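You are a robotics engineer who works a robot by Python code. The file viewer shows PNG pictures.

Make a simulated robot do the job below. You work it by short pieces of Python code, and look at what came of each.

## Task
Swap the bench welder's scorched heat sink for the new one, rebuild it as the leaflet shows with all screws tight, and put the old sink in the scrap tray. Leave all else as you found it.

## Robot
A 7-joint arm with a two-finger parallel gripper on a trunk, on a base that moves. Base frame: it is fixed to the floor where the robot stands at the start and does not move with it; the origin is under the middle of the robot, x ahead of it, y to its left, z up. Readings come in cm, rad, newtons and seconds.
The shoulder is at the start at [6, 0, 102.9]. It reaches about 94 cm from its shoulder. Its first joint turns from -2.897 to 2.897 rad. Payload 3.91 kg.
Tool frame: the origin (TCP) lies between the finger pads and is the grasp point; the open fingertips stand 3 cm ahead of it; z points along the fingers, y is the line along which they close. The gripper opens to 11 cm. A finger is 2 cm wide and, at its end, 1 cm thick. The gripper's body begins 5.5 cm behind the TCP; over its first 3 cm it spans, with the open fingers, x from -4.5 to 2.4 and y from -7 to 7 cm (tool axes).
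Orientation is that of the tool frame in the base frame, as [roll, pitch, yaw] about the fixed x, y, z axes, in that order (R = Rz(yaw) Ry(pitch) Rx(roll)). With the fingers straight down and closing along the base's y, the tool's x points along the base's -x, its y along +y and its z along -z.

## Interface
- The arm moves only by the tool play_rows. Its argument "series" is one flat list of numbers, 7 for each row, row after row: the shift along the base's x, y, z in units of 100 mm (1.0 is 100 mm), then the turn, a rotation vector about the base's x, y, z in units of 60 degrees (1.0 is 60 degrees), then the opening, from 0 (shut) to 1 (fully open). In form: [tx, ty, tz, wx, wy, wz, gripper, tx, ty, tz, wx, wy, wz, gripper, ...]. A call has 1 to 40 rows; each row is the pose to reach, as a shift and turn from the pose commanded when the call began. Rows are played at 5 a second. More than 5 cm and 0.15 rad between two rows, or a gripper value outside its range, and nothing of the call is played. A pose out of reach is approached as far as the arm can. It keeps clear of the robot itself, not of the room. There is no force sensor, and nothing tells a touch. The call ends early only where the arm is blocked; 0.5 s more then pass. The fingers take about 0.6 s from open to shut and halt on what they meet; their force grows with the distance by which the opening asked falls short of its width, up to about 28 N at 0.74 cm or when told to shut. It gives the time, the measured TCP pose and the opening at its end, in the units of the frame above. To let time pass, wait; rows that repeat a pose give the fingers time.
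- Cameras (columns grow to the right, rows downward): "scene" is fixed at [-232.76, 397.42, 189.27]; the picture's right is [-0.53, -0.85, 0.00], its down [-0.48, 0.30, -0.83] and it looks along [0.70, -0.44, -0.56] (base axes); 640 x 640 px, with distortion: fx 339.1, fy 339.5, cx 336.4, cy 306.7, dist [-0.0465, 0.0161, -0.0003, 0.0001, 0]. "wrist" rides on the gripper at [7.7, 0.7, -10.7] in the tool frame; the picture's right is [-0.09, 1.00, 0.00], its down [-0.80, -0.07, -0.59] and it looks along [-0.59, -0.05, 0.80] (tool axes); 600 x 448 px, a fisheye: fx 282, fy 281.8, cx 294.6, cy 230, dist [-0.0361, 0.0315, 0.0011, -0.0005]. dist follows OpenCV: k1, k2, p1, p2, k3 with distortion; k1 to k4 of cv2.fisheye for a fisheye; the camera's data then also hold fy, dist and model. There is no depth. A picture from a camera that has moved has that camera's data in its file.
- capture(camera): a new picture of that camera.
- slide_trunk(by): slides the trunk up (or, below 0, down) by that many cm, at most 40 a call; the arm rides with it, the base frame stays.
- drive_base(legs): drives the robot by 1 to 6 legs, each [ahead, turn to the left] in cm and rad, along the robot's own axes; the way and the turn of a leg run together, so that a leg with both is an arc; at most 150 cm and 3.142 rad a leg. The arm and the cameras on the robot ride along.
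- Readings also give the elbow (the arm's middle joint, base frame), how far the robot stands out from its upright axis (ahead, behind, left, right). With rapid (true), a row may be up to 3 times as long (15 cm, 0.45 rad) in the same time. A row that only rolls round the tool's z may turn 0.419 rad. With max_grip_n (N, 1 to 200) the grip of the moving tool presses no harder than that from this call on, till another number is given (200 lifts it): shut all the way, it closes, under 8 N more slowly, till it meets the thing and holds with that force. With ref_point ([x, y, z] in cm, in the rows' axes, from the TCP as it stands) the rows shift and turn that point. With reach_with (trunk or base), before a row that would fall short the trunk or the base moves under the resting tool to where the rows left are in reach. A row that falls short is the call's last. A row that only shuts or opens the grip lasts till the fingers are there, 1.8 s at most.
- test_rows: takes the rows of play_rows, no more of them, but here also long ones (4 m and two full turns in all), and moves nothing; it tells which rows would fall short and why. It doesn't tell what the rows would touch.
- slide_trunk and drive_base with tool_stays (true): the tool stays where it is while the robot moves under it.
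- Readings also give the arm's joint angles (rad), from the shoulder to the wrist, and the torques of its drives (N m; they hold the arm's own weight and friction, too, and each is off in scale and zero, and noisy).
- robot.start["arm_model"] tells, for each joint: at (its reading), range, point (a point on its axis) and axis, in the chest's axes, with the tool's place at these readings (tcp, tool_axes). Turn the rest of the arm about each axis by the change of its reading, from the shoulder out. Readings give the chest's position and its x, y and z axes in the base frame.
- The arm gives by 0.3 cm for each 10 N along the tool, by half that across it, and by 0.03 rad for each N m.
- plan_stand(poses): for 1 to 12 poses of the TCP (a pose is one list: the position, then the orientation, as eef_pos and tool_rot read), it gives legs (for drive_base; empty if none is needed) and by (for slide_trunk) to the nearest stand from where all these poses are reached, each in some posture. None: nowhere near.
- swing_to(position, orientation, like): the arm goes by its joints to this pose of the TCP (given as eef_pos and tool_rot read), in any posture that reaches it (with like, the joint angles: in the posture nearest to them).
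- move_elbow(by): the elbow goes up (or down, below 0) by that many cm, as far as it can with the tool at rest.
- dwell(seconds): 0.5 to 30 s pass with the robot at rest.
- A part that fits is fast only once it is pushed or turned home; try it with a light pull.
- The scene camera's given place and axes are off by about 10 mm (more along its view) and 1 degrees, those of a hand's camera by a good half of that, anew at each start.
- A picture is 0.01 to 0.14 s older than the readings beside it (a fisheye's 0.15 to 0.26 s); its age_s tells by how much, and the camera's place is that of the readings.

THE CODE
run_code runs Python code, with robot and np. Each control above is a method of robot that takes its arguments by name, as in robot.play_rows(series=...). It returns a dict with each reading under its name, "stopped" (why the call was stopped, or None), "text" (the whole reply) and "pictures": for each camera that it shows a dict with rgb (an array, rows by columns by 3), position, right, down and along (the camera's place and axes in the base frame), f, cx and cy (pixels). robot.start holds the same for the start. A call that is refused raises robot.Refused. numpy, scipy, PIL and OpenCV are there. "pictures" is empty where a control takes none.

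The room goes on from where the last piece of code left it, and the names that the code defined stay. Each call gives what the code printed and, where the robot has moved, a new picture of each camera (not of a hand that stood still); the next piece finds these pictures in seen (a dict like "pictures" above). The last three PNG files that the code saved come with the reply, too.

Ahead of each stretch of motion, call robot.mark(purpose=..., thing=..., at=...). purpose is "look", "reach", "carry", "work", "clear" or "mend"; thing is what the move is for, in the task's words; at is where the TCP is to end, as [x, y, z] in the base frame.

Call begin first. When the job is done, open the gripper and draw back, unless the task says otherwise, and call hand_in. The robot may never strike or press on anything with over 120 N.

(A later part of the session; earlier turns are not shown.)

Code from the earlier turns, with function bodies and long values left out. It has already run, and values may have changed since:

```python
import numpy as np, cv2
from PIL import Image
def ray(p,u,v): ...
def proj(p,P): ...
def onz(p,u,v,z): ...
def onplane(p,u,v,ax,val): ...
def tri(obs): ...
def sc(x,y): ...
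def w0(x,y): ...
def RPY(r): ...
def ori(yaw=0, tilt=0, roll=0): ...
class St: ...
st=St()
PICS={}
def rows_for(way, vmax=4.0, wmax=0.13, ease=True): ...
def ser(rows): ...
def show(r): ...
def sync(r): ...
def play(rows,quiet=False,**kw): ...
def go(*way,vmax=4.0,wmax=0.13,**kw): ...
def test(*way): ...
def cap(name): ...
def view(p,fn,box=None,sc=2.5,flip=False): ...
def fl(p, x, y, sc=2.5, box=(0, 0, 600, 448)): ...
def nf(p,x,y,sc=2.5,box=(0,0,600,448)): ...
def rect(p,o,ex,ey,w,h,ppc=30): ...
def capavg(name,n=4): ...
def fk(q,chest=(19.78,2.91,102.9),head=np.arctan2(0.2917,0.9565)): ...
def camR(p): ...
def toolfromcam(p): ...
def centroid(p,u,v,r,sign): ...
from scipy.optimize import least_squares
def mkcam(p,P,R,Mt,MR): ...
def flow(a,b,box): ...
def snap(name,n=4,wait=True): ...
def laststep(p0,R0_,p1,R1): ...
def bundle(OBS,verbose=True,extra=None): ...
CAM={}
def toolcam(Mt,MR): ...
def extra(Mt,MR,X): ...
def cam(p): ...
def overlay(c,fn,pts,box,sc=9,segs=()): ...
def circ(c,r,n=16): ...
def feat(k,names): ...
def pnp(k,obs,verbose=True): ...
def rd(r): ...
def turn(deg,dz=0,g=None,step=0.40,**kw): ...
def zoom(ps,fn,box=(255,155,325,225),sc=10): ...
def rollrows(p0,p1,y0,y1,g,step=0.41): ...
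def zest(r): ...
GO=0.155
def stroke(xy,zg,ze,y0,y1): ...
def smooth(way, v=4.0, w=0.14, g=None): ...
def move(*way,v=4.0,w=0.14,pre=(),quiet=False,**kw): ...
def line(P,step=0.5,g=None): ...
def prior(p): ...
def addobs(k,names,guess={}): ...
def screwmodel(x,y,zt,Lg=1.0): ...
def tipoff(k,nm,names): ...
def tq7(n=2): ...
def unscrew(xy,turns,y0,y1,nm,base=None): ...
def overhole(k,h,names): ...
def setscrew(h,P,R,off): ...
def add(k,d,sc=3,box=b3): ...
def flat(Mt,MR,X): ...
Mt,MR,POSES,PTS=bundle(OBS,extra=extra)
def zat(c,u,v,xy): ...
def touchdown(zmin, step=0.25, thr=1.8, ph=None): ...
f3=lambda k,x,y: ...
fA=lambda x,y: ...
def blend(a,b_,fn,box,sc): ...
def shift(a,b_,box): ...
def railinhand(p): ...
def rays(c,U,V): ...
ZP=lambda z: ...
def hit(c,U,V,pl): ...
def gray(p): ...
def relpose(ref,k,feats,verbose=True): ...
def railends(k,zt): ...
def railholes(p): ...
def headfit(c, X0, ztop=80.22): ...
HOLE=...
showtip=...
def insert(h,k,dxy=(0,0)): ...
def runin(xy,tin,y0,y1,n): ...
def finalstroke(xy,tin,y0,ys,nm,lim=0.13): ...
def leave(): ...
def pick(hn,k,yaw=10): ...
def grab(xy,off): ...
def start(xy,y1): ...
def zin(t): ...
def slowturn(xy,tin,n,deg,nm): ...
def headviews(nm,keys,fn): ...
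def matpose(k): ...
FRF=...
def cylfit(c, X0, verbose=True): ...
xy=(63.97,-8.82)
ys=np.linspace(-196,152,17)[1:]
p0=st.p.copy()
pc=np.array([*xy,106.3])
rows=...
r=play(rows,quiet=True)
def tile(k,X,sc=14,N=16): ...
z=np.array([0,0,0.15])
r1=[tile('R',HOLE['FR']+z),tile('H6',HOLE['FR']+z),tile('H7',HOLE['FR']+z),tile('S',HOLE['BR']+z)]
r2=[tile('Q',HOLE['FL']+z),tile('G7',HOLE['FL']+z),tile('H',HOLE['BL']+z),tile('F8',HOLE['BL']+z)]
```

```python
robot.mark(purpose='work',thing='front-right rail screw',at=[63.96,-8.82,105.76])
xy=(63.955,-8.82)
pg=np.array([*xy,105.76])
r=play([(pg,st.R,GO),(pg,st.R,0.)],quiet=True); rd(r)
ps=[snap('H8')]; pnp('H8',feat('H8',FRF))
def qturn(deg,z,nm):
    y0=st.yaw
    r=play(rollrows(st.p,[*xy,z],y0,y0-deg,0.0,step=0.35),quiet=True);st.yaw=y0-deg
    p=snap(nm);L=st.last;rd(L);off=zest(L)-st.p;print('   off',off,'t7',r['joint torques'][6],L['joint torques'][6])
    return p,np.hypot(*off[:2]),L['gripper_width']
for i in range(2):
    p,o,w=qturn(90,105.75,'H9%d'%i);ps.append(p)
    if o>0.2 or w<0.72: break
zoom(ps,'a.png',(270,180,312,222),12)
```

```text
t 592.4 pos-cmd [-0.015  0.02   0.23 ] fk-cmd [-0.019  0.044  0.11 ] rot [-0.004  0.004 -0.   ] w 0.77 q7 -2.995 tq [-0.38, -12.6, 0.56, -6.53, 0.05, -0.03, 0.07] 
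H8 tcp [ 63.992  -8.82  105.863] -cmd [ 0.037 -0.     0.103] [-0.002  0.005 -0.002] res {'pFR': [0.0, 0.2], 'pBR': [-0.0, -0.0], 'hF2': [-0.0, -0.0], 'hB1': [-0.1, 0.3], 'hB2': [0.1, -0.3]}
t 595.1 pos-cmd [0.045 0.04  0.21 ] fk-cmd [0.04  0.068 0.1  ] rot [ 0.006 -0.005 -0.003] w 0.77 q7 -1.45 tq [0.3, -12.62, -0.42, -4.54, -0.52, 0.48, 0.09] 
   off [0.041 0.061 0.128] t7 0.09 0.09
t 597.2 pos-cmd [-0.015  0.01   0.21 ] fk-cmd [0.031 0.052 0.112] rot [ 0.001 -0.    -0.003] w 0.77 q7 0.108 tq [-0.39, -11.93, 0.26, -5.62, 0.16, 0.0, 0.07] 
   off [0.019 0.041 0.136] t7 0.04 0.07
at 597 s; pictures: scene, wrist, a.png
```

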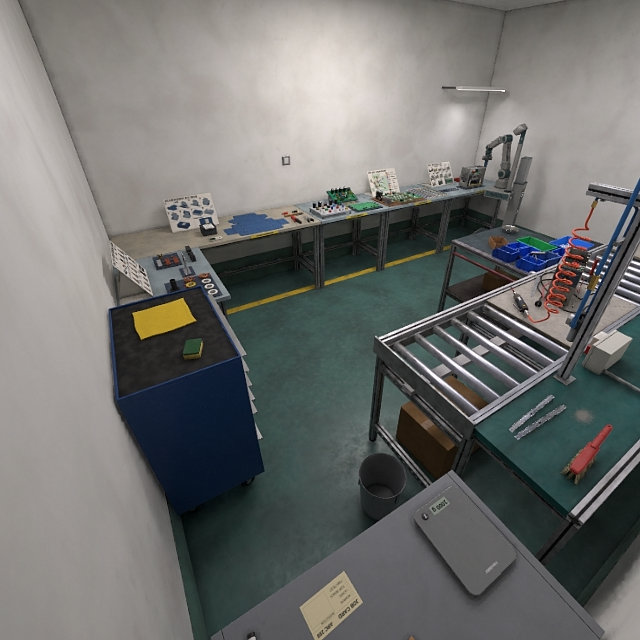

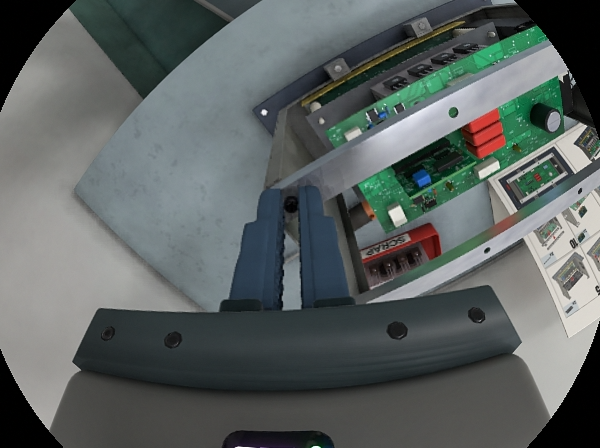

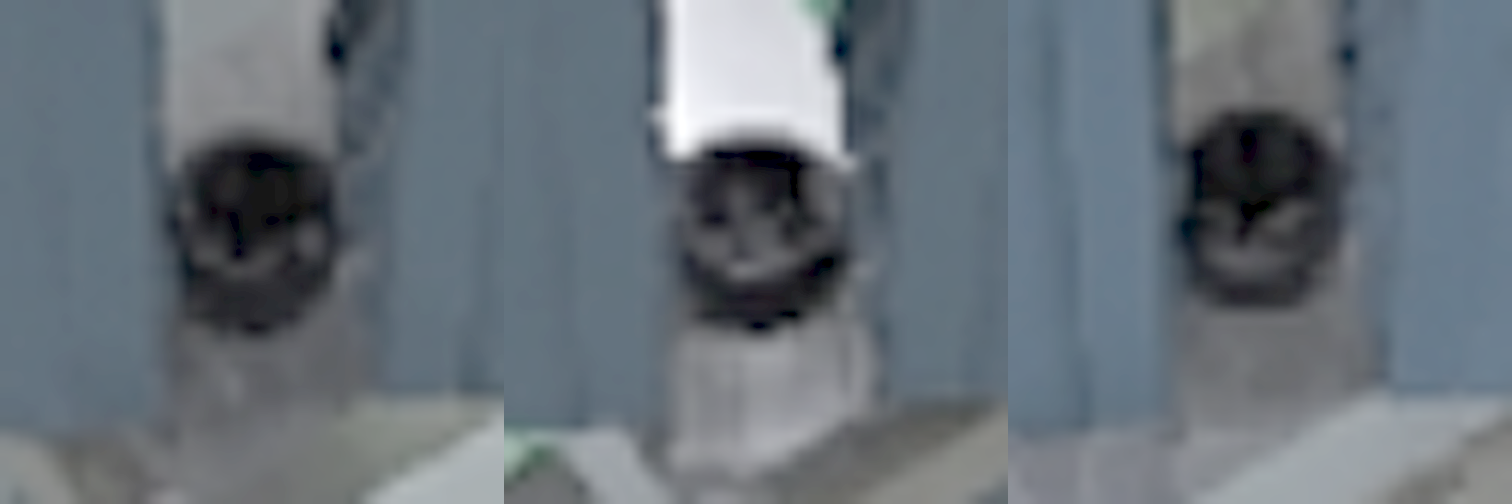

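```python
ps=[ps[-1]]
for i in range(3):
    p,o,w=qturn(55,105.75,'HA%d'%i);ps.append(p)
    if o>0.2 or w<0.72: break
zoom(ps,'a.png',(270,180,312,222),11)
```

```text
t 598.7 pos-cmd [-0.035 -0.05   0.26 ] fk-cmd [ 0.056 -0.026  0.094] rot [-0.003 -0.001 -0.004] w 0.76 q7 1.061 tq [0.05, -11.68, -0.4, -5.92, -0.07, 0.05, 0.11] 
   off [ 0.033 -0.032  0.136] t7 0.11 0.11
t 600.1 pos-cmd [-0.045 -0.09   0.27 ] fk-cmd [-0.003 -0.012  0.096] rot [-0.004  0.001 -0.004] w 0.77 q7 2.007 tq [-0.59, -11.67, 0.08, -5.37, 0.12, 0.36, 0.03] 
   off [-0.014 -0.032  0.14 ] t7 0.11 0.03
t 601.6 pos-cmd [-0.095 -0.07   0.26 ] fk-cmd [ 0.001 -0.056  0.117] rot [-0.007  0.001 -0.004] w 0.77 q7 2.953 tq [0.23, -10.74, -0.54, -5.73, 0.01, 0.15, 0.0] 
   off [-0.023 -0.059  0.153] t7 0.07 0.0
at 602 s; pictures: scene, wrist, a.png
```

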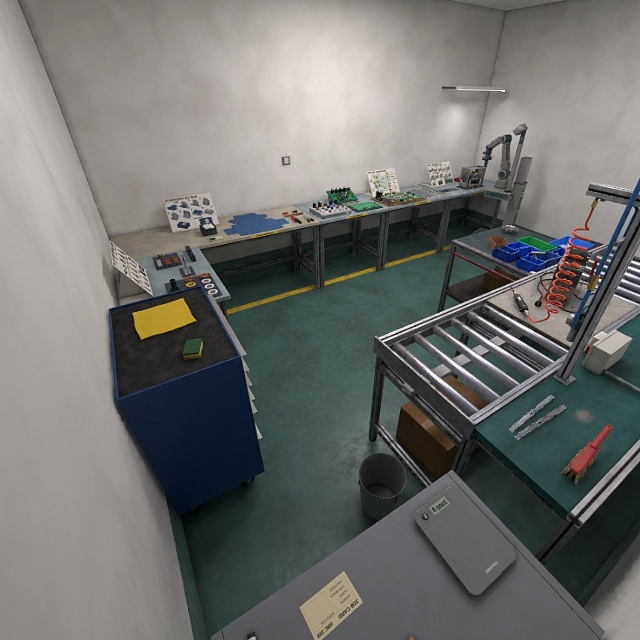

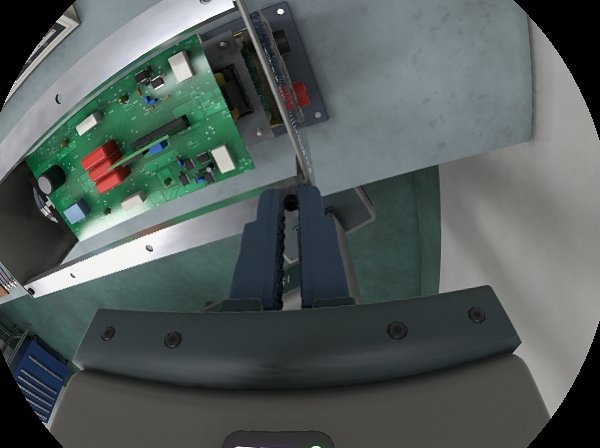

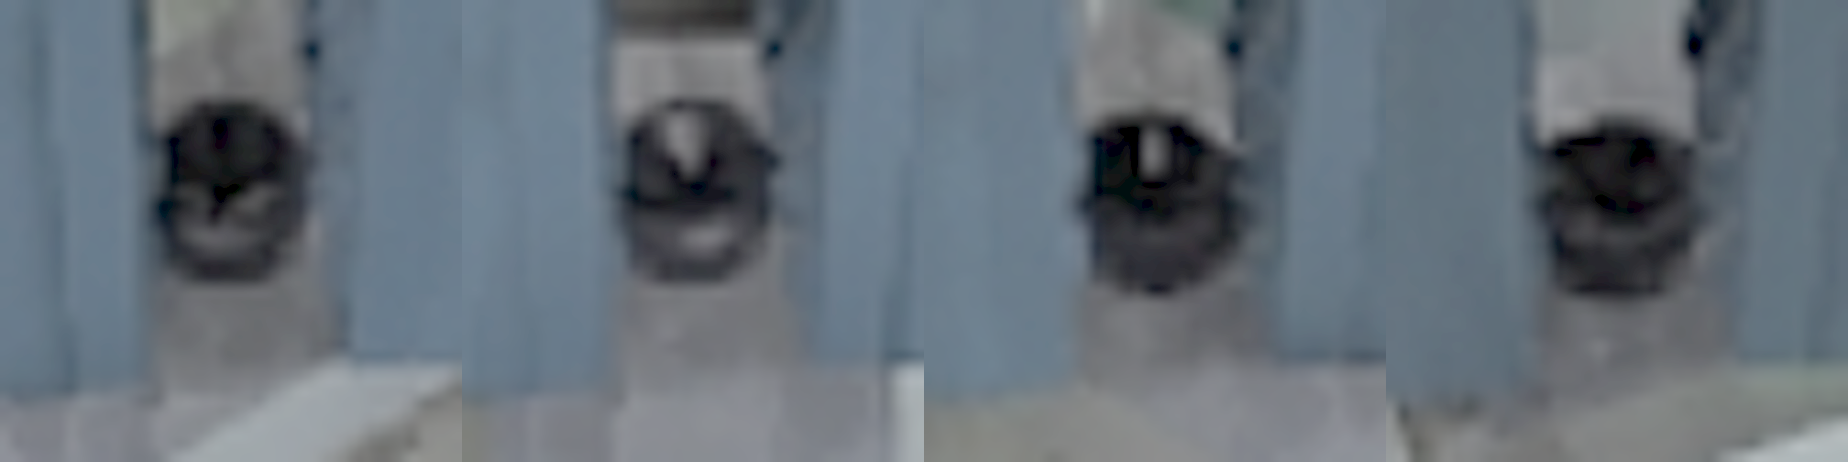

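```python
def tile2(k,sc=18,N=11,c0=(291,202)):
    p=PICS[k];g=p['rgb'].astype(float).mean(2)
    u,v=centroid(p,c0[0],c0[1],7,-1)
    M=np.float32([[-1/sc,0,u+N],[0,-1/sc,v+N]])
    t=cv2.warpAffine(g.astype(np.float32),M,(2*N*sc,2*N*sc),flags=cv2.INTER_CUBIC|cv2.WARP_INVERSE_MAP)
    cen=t[6*sc:16*sc,6*sc:16*sc];lo,hi=cen.min(),np.percentile(cen,97)
    t=(255*np.clip((t-lo)/(hi-lo+6),0,1)**0.7).astype(np.uint8);t=np.dstack([t]*3).copy()
    cv2.putText(t,'%s %.1f %.1f'%(k,u,v),(2,18),0,0.7,(255,0,0),2);return t
ks=['H3','H4','H7','H8','H90','H91','HA0','HA1','HA2','G6']
T=[tile2(k) for k in ks]
Image.fromarray(np.concatenate([np.concatenate(T[:5],1),np.concatenate(T[5:],1)],0)).save('a.png')
ks=['G50','G51','G52','G53','G54','G55','G56','F70','F71','F72']
T=[tile2(k) for k in ks]
Image.fromarray(np.concatenate([np.concatenate(T[:5],1),np.concatenate(T[5:],1)],0)).save('b.png')
```

```text
at 602 s; pictures: a.png, b.png
```

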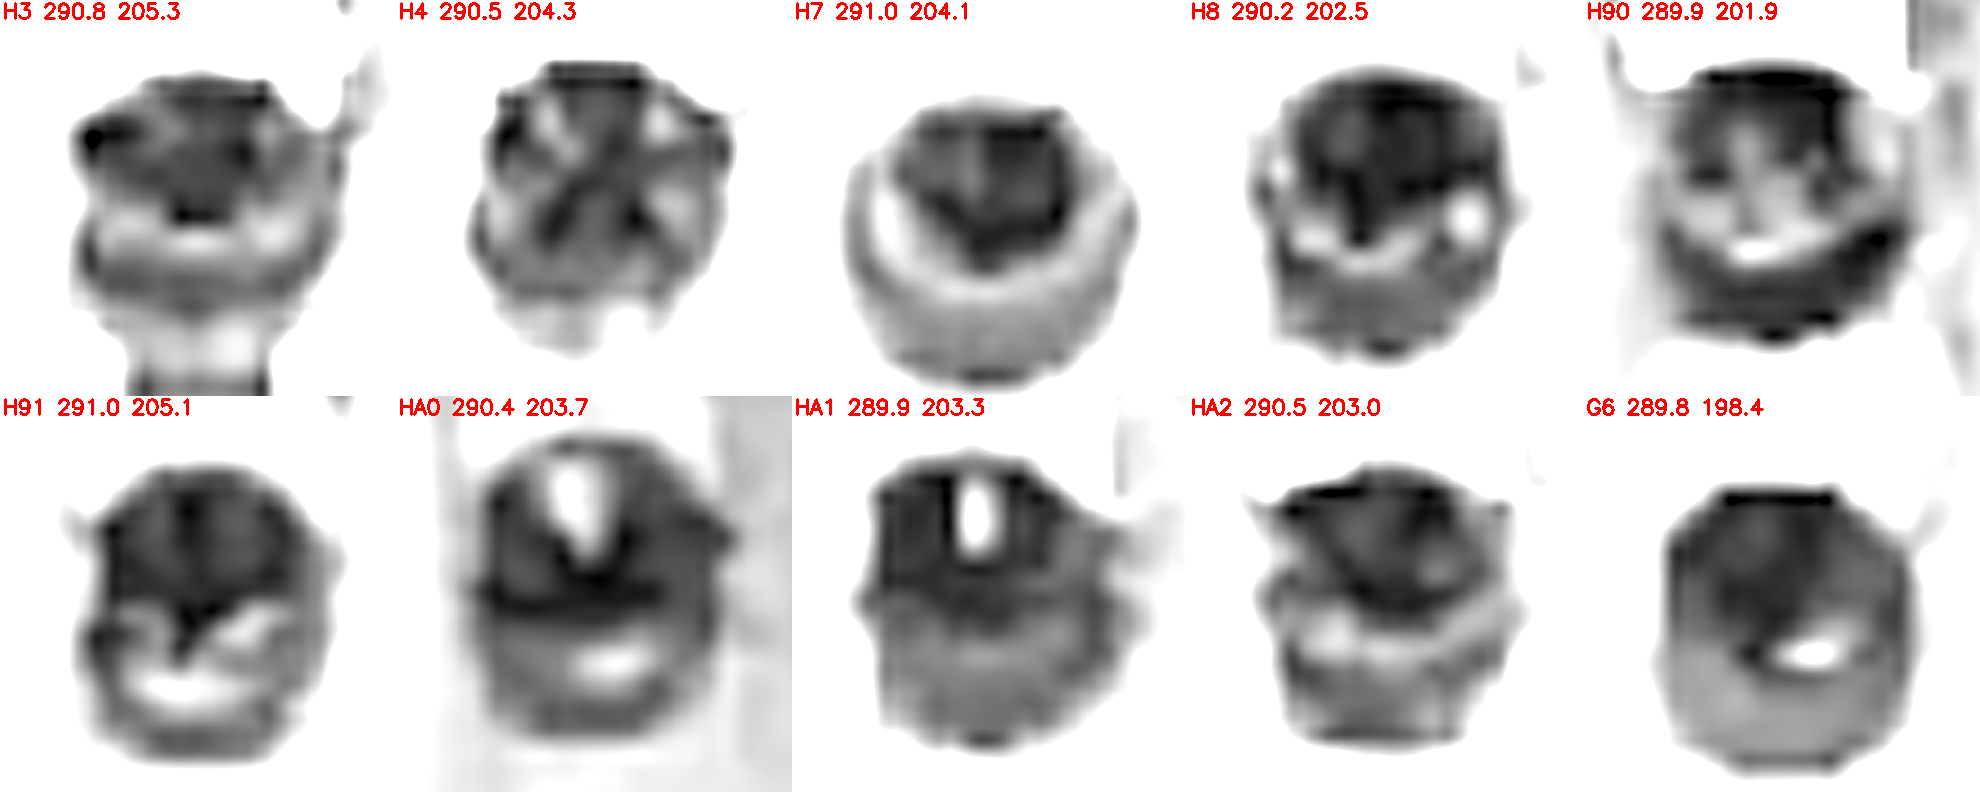

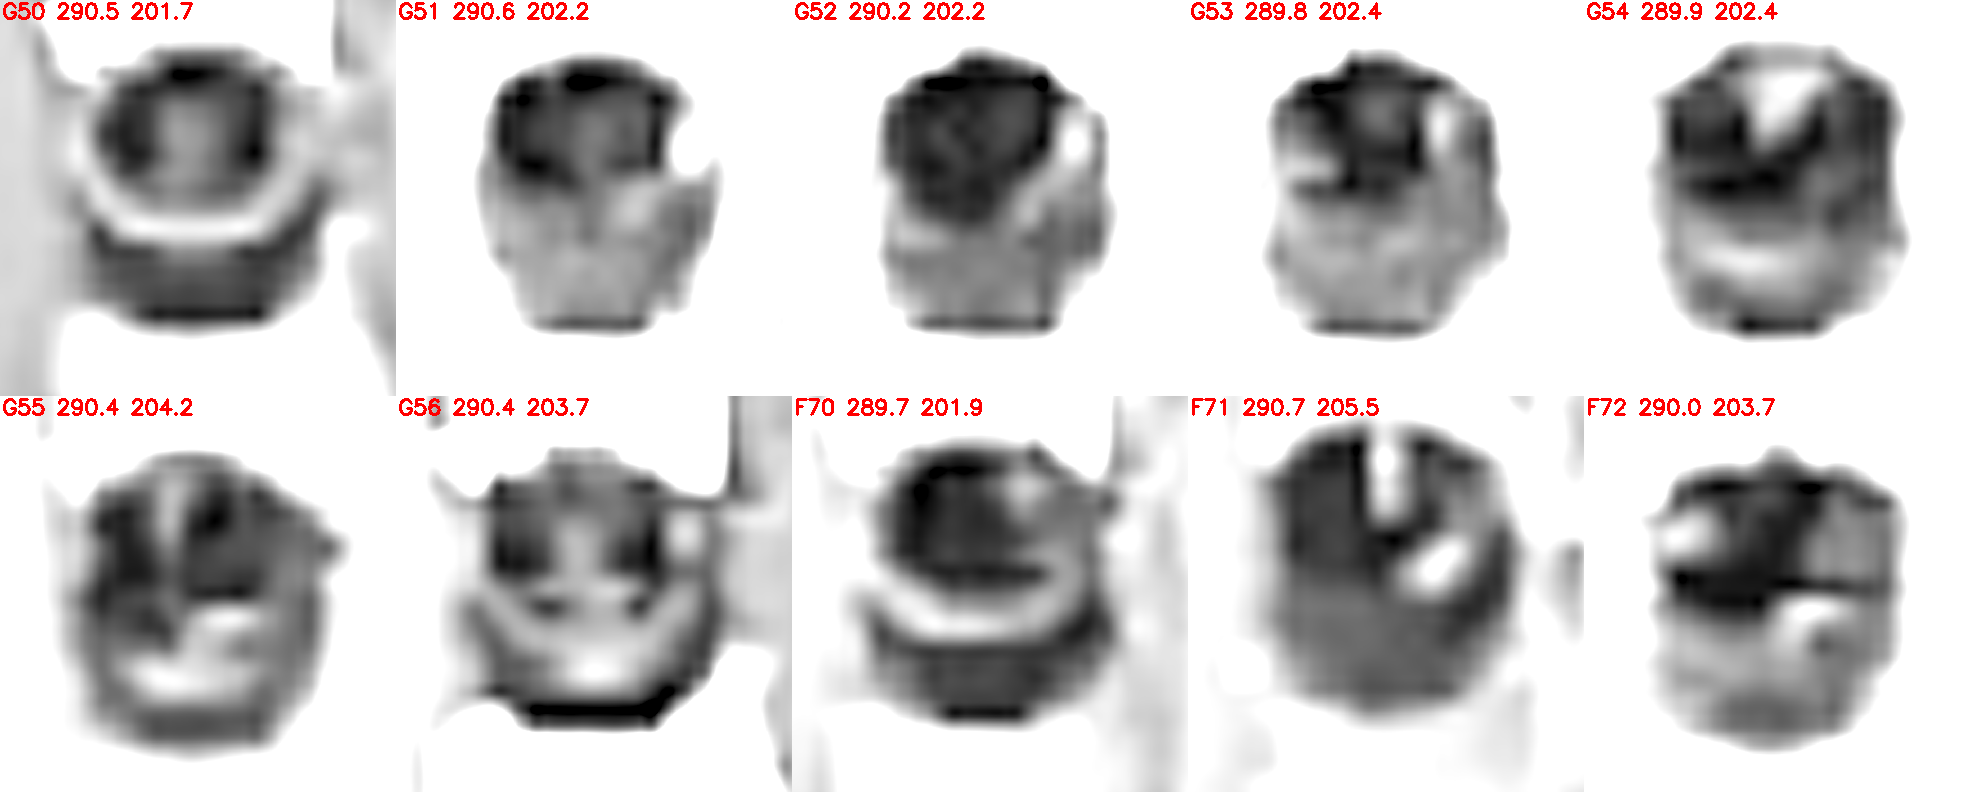

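```python
pg=np.array([63.965,-8.82,105.85])
rows=[(st.p.copy(),st.R,GO)]+rollrows(st.p+[0,0,0.1],pg,st.yaw,152,GO)
r=play(rows,quiet=True);st.yaw=152;rd(r)
p=snap('HB'); rd(st.last); pnp('HB',feat('HB',FRF))
tiles=[]
for k in ['H7','HB']:
    c=CAM[k];X=HOLE['FR']
    t=rect(c,[X[0]+1.2,X[1]+1.2,X[2]],[0,-1,0],[-1,0,0],2.4,2.4,300).astype(float)
    t=(255*np.clip(t/np.percentile(t,97),0,1)**0.6).astype(np.uint8).copy();tiles.append(t)
Image.fromarray(np.concatenate(tiles,1)).save('a.png')
Image.fromarray(np.concatenate([tile2('H7',30),tile2('HB',30)],1)).save('b.png')
```

```text
t 605.5 pos-cmd [-0.075 -0.05   0.18 ] fk-cmd [-0.022  0.046 -0.059] rot [-0.001  0.007  0.005] w 1.78 q7 -3.002 tq [-0.2, -14.18, 0.24, -6.71, 0.02, -0.09, 0.08] 
t 606.0 pos-cmd [-0.085 -0.04   0.19 ] fk-cmd [-0.001  0.124  0.022] rot [-0.002  0.006  0.003] w 1.78 q7 -2.998 tq [-0.1, -14.03, 0.31, -7.13, 0.0, -0.07, 0.08] 
HB tcp [ 63.992  -8.828 105.852] -cmd [ 0.027 -0.008  0.002] [-0.002  0.006  0.001] res {'pFR': [0.1, 0.3], 'pBR': [-0.1, 0.0], 'hF2': [0.0, -0.1], 'hB1': [-0.2, 0.2], 'hB2': [0.1, -0.3]}
at 606 s; pictures: scene, wrist, a.png, b.png
```

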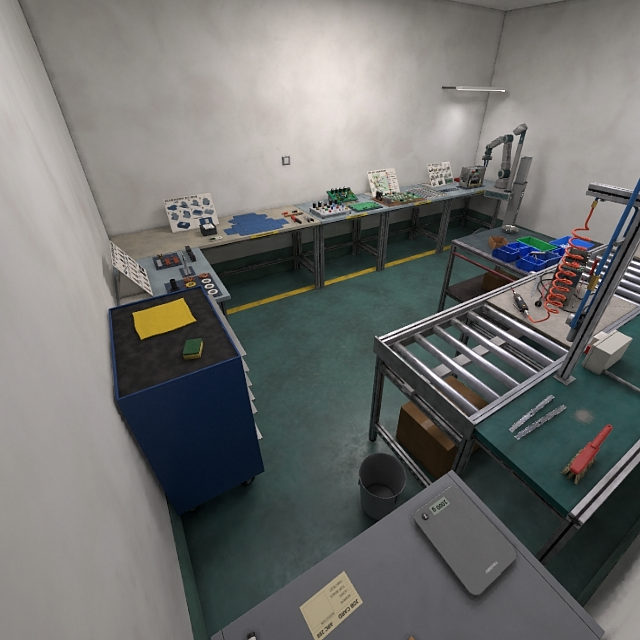

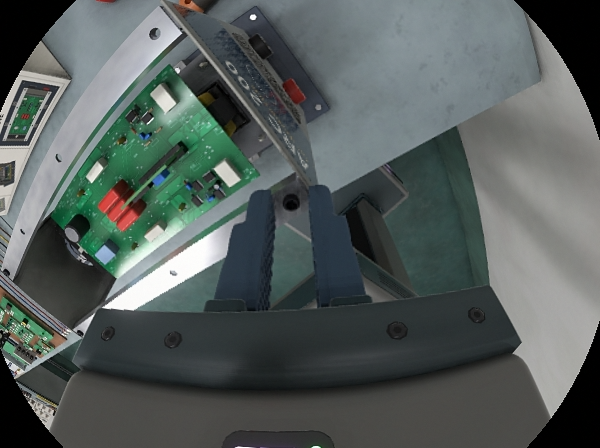

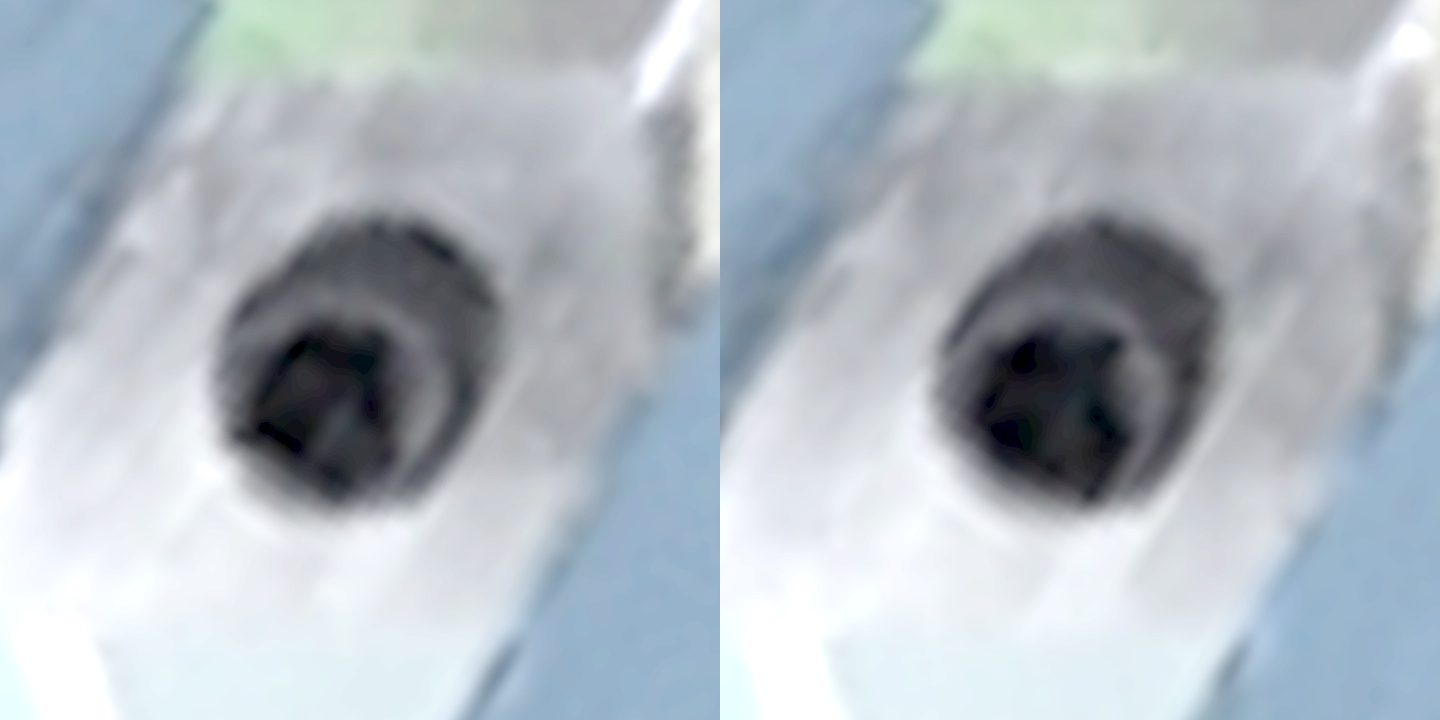

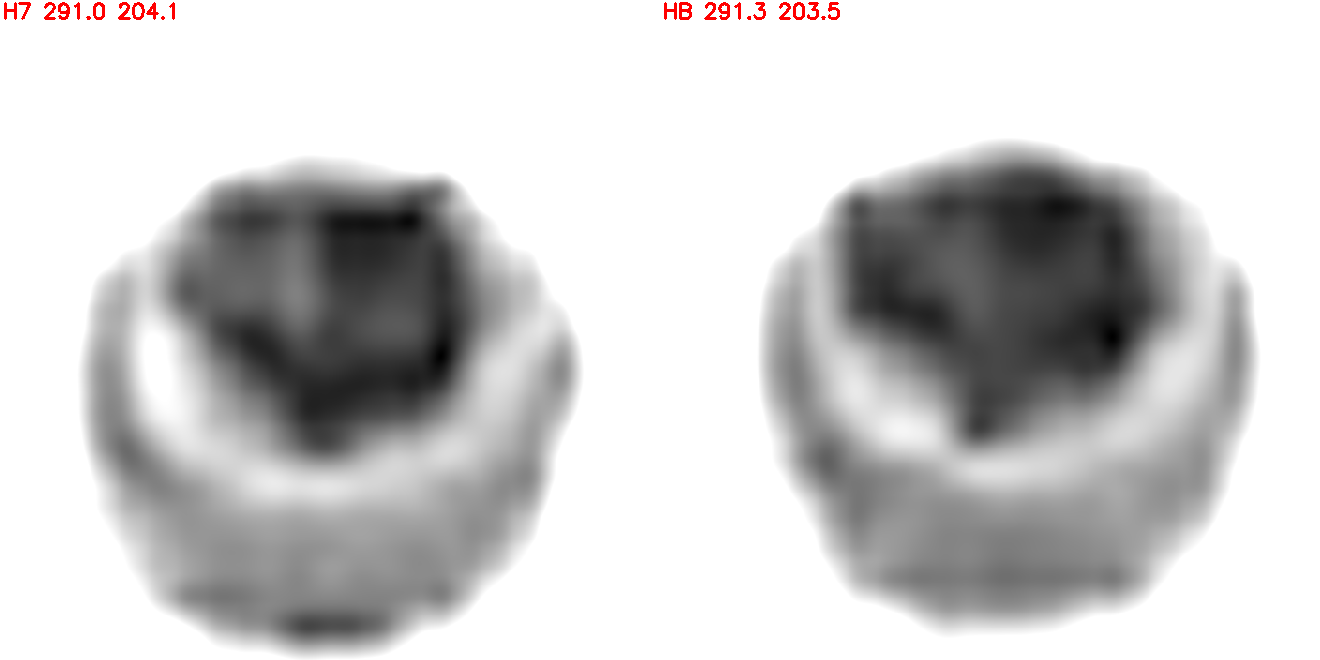

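```python
from scipy.ndimage import map_coordinates, gaussian_filter
def shiftfit(k0,k1,box,mask=None):
    a=gaussian_filter(PICS[k0]['rgb'].astype(float),(0.7,0.7,0));b=gaussian_filter(PICS[k1]['rgb'].astype(float),(0.7,0.7,0))
    yy,xx=np.mgrid[box[1]:box[3],box[0]:box[2]];m=np.ones_like(xx,bool) if mask is None else mask(xx,yy)
    def f(x): return np.concatenate([(map_coordinates(b[...,c],[yy[m]+x[1],xx[m]+x[0]],order=3)*x[2]-a[yy[m],xx[m],c]) for c in range(3)])
    s=least_squares(f,[0.1,0.1,1],diff_step=None,x_scale=[1,1,0.01]);return s.x.round(2),np.sqrt(np.mean(s.fun**2)).round(1)
print('head',shiftfit('H7','HB',(280,192,302,216)))
print('head far edge',shiftfit('H7','HB',(284,207,299,216)))
print('head near edge',shiftfit('H7','HB',(284,191,299,199)))
print('rail near edge/panel',shiftfit('H7','HB',(275,165,305,188)))
print('rail far edge',shiftfit('H7','HB',(280,218,303,240)))
print('rail hole hF2',shiftfit('H7','HB',(163,262,186,284)))
print('rail hole BR',shiftfit('H7','HB',(143,23,166,46)))
print('panel',shiftfit('H7','HB',(240,90,290,150)))
print('rail edges left',shiftfit('H7','HB',(190,200,232,250)))
print('finger',shiftfit('H7','HB',(310,180,345,215)))
zoom([PICS['H7'],PICS['HB']],'a.png',(265,170,320,240),14)
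```

```text
head (array([-0.34,  0.14,  0.99]), np.float64(3.2))
head far edge (array([-0.28,  0.16,  0.98]), np.float64(2.9))
head near edge (array([-0.49,  0.31,  1.02]), np.float64(1.7))
rail near edge/panel (array([ 0.05, -0.02,  0.97]), np.float64(3.4))
rail far edge (array([-0.19,  0.02,  0.98]), np.float64(0.9))
rail hole hF2 (array([-0.53,  0.19,  0.99]), np.float64(3.0))
rail hole BR (array([-0.36, -0.22,  0.98]), np.float64(2.3))
panel (array([-0.29, -0.01,  0.97]), np.float64(3.2))
rail edges left (array([-0.47,  0.24,  0.98]), np.float64(2.8))
finger (array([ 0.19, -0.11,  0.98]), np.float64(1.8))
at 606 s; pictures: a.png
```

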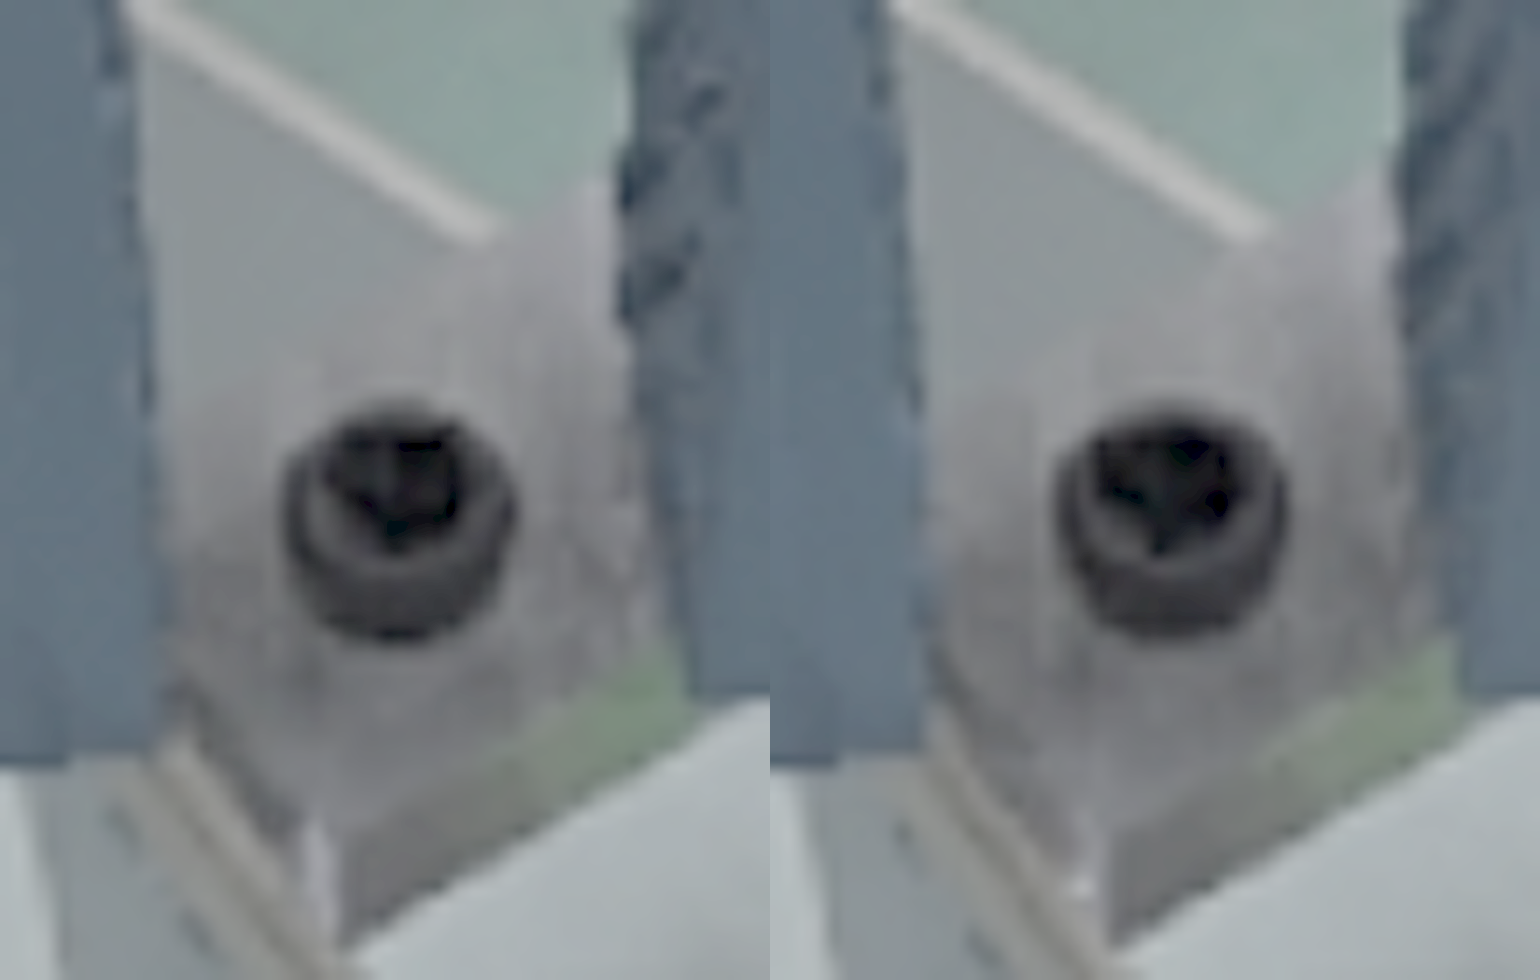

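```python
for k in ['R','R2','HB','H8']:
    pnp(k,feat(k,FRF)) 
tiles=[]
for k in ['R2','H8','HB','R']:
    c=CAM[k];X=HOLE['FR']
    t=rect(c,[X[0]+1.2,X[1]+1.2,X[2]],[0,-1,0],[-1,0,0],2.4,2.4,200).astype(float)
    t=(255*np.clip(t/np.percentile(t,97),0,1)**0.6).astype(np.uint8).copy()
    for i in range(0,480,40):
        for j in range(0,480,40): cv2.circle(t,(i,j),1,(255,0,0),-1)
    cv2.putText(t,k,(2,18),0,0.7,(255,0,0),2);tiles.append(t)
Image.fromarray(np.concatenate(tiles,1)).save('a.png')
zoom([PICS['R2'],PICS['H8'],PICS['HB']],'b.png',(265,170,320,240),11)
```

```text
R tcp [ 63.876  -8.675 106.541] -cmd [-0.024 -0.015  0.041] [ 0.     0.002 -0.001] res {'pFR': [0.1, 0.0], 'pBR': [-0.1, -0.1], 'hF2': [-0.6, 0.1], 'hB2': [0.9, 0.0]}
R2 tcp [ 63.973  -8.828 105.922] -cmd [0.003 0.012 0.022] [0.001 0.004 0.002] res {'pFR': [-0.0, 0.0], 'pBR': [-0.0, -0.1], 'hF2': [-0.3, 0.2], 'hB1': [-0.1, 0.1], 'hB2': [0.6, -0.1]}
HB tcp [ 63.992  -8.828 105.852] -cmd [ 0.027 -0.008  0.002] [-0.002  0.006  0.001] res {'pFR': [0.1, 0.3], 'pBR': [-0.1, 0.0], 'hF2': [0.0, -0.1], 'hB1': [-0.2, 0.2], 'hB2': [0.1, -0.3]}
H8 tcp [ 63.992  -8.82  105.863] -cmd [ 0.037 -0.     0.103] [-0.002  0.005 -0.002] res {'pFR': [0.0, 0.2], 'pBR': [-0.0, -0.0], 'hF2': [-0.0, -0.0], 'hB1': [-0.1, 0.3], 'hB2': [0.1, -0.3]}
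at 606 s; pictures: a.png, b.png
```

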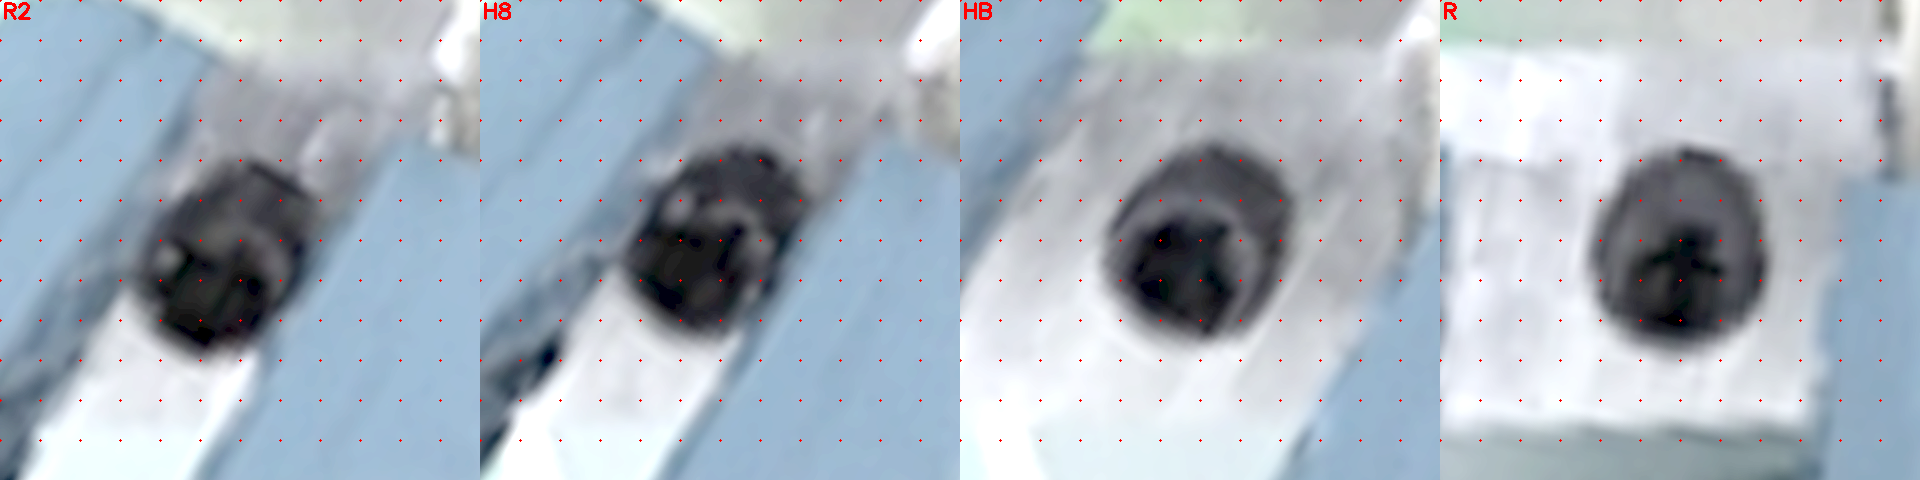

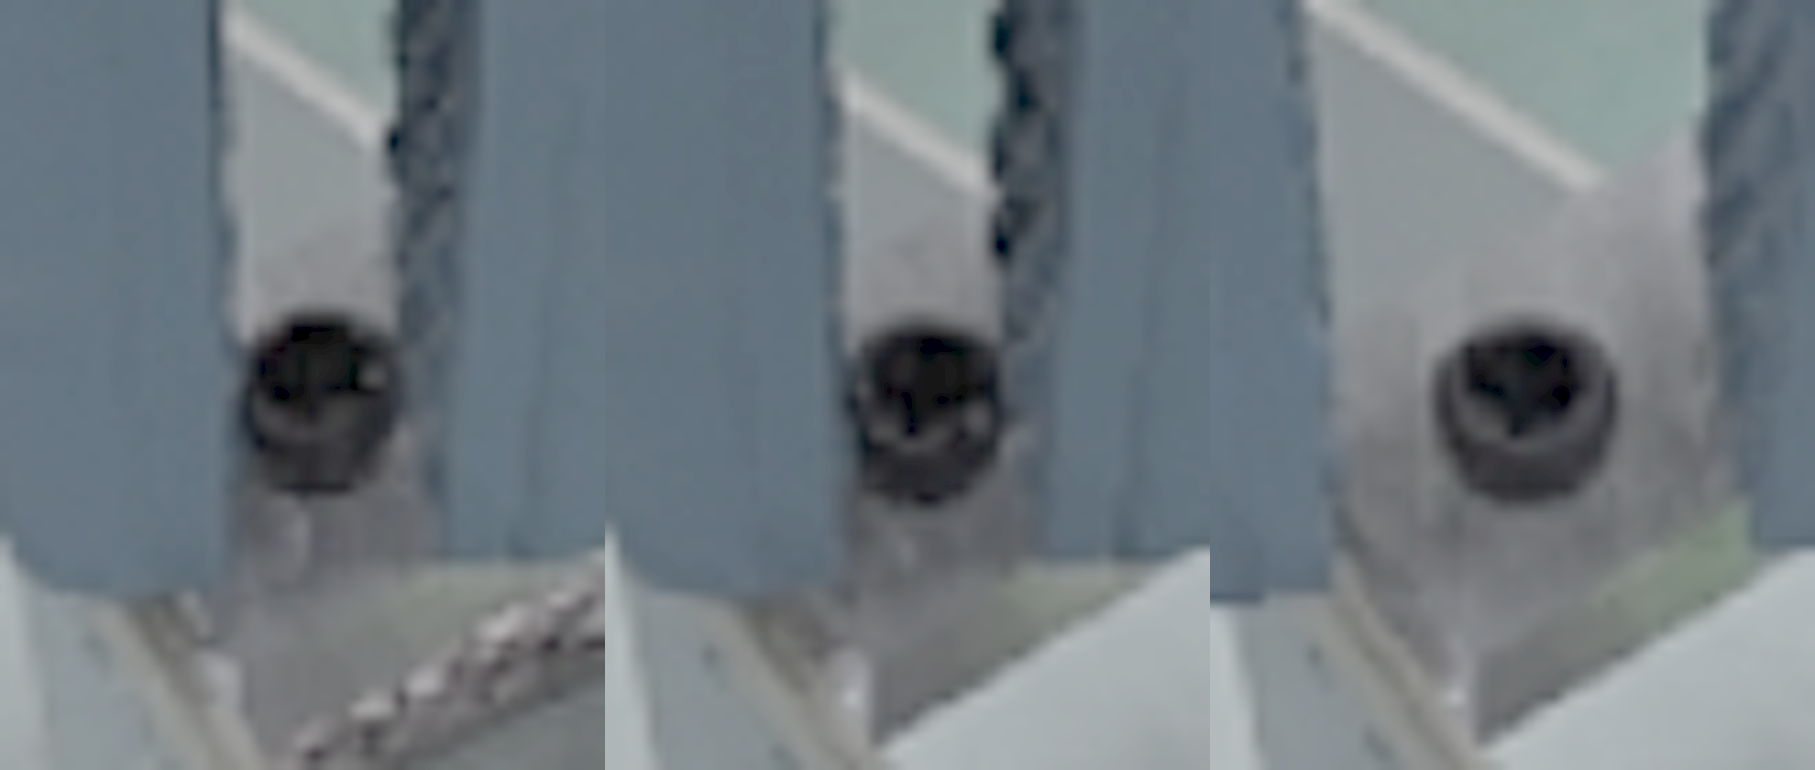

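```python
robot.mark(purpose='reach',thing='last rail screw',at=[67.04,45.36,82.7])
move(((64.3,-3,109.5),135,GO),((66,22,109.5),70,GO),((67,39,103),25,GO),((67.04,45.36,91),10,GO),((67.04,45.36,84.3),10,GO),pre=line(st.p+[0,0,1.2],0.6,GO))
xy4,off=pick('m4','I1'); print(xy4,off)
```

```text
t 611.4 pos-cmd [0.06 0.01 0.03] fk-cmd [ 0.101 -0.01   0.029] rot [ 0.001 -0.001  0.   ] w 1.78 q7 0.661 tq [-0.68, -25.99, 0.48, -6.36, -0.01, -0.09, 0.05] 
   q [-0.424, 0.815, 0.082, 1.517, -0.084, 0.812, 0.661] elbow [47.81, 25.15, 126.19] chest z 102.89
I1 tcp [67.129 45.359 84.345] -cmd [ 0.089 -0.001  0.045] [-0.    -0.001 -0.001] res {'pFL': [-0.2, -0.0], 'pBL': [0.1, 0.2], 'pM1': [-0.1, 0.4], 'pM2': [-0.0, -0.1], 'm1': [0.0, 0.0], 'm2': [0.1, -0.2]}
lean [ 0.   -0.02] 5.6
[67.033 45.314] [ 0.089 -0.001  0.045]
at 612 s; pictures: scene, wrist, a.png
```

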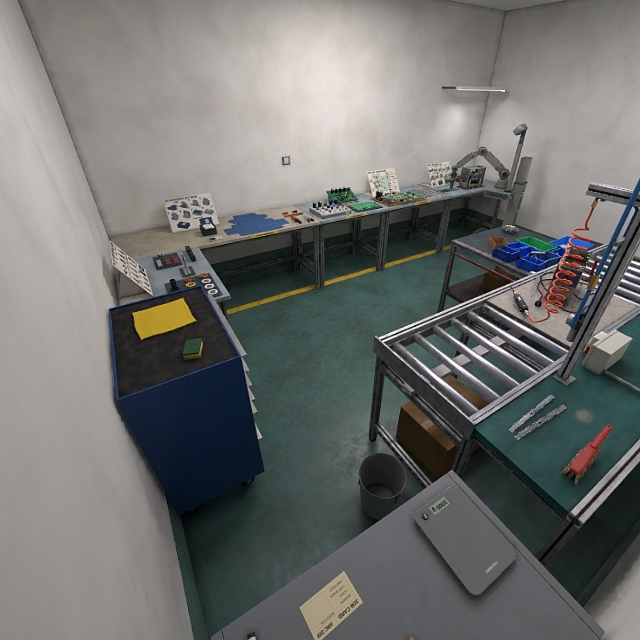

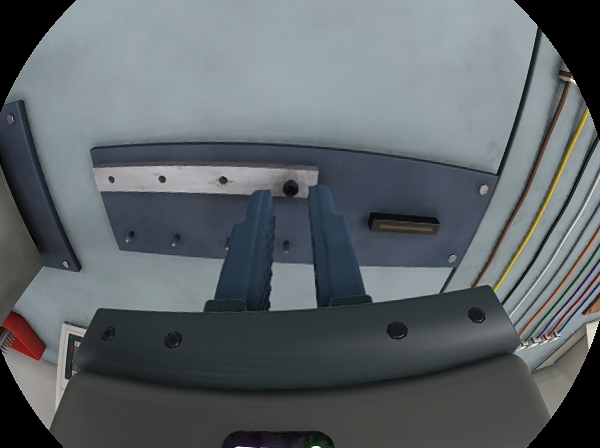

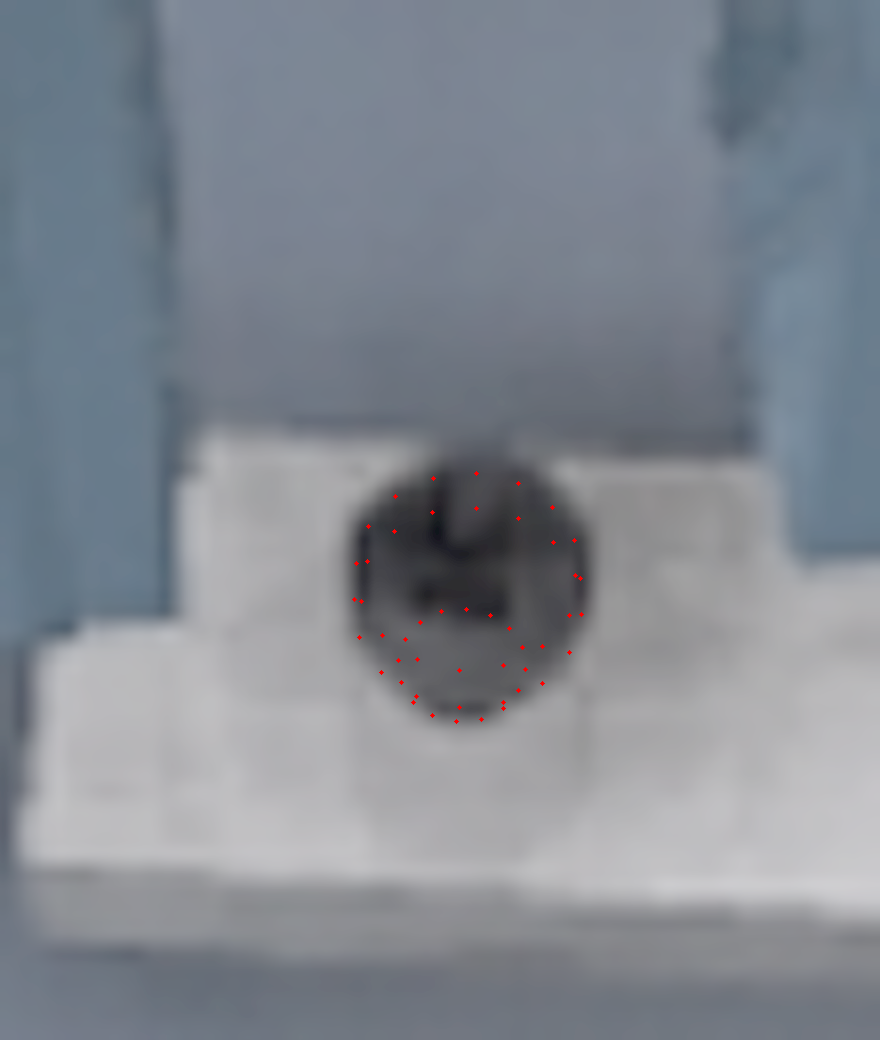

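```python
ok=grab((xy4+PTS['m4'][:2])/2,off); print(ok)
if ok:
    h=HOLE['BR']
    robot.mark(purpose='carry',thing='rear-right rail screw',at=[74.9,-8.74,106.0])
    move(((67.0,45.2,91),12),((68,39,104),30),((70.5,24,110),75),((74.3,-4,110),145),((74.9,-8.74,108.6),155),((74.9,-8.74,107.15),155),pre=line(st.p+[0,0,1.2],0.6))
    BRF=['pBR','pBL','pFR','hB1','hB2','hF2']
    snap('I3'); ob=feat('I3',BRF); print(ob); pnp('I3',ob); showtip('I3',h)
```

```text
t 613.4 pos-cmd [-0.084  0.045  0.112] fk-cmd [-0.002 -0.007  0.009] rot [ 0.001 -0.001  0.002] w 0.79 q7 0.665 tq [-0.23, -26.47, 0.42, -5.69, -0.01, -0.08, 0.06] 
True
t 619.4 pos-cmd [-0.09  0.12  0.1 ] fk-cmd [-0.006  0.04   0.045] rot [-0.     0.003  0.002] w 0.79 q7 -2.889 tq [0.35, -19.22, 1.28, -7.3, -0.1, 0.0, 0.04] 
   q [0.754, 0.379, 0.258, 1.573, -0.103, 1.206, -2.889] elbow [41.63, -2.26, 136.81] chest z 102.89
{'pBR': (np.float64(304.0596345941231), np.float64(83.60976936865319)), 'pBL': (np.float64(128.71786956734775), np.float64(205.5227350678622)), 'pFR': (np.float64(352.9178229987712), np.float64(169.30266430904786)), 'hB1': (np.float64(109.4152559451834), np.float64(293.16935375520626)), 'hB2': (np.float64(173.51011971868792), np.float64(255.3317227680249))}
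I3 tcp [ 74.946  -8.707 107.169] -cmd [0.046 0.033 0.019] [-0.     0.007  0.002] res {'pBR': [0.3, -0.0], 'pBL': [-0.0, 0.4], 'pFR': [-0.1, 0.2], 'hB1': [-0.1, 0.1], 'hB2': [0.0, -0.9]}
tip [ 74.94   -8.729 103.169] hole [ 74.93  -8.73 102.72]
at 620 s; pictures: scene, wrist, a.png
```

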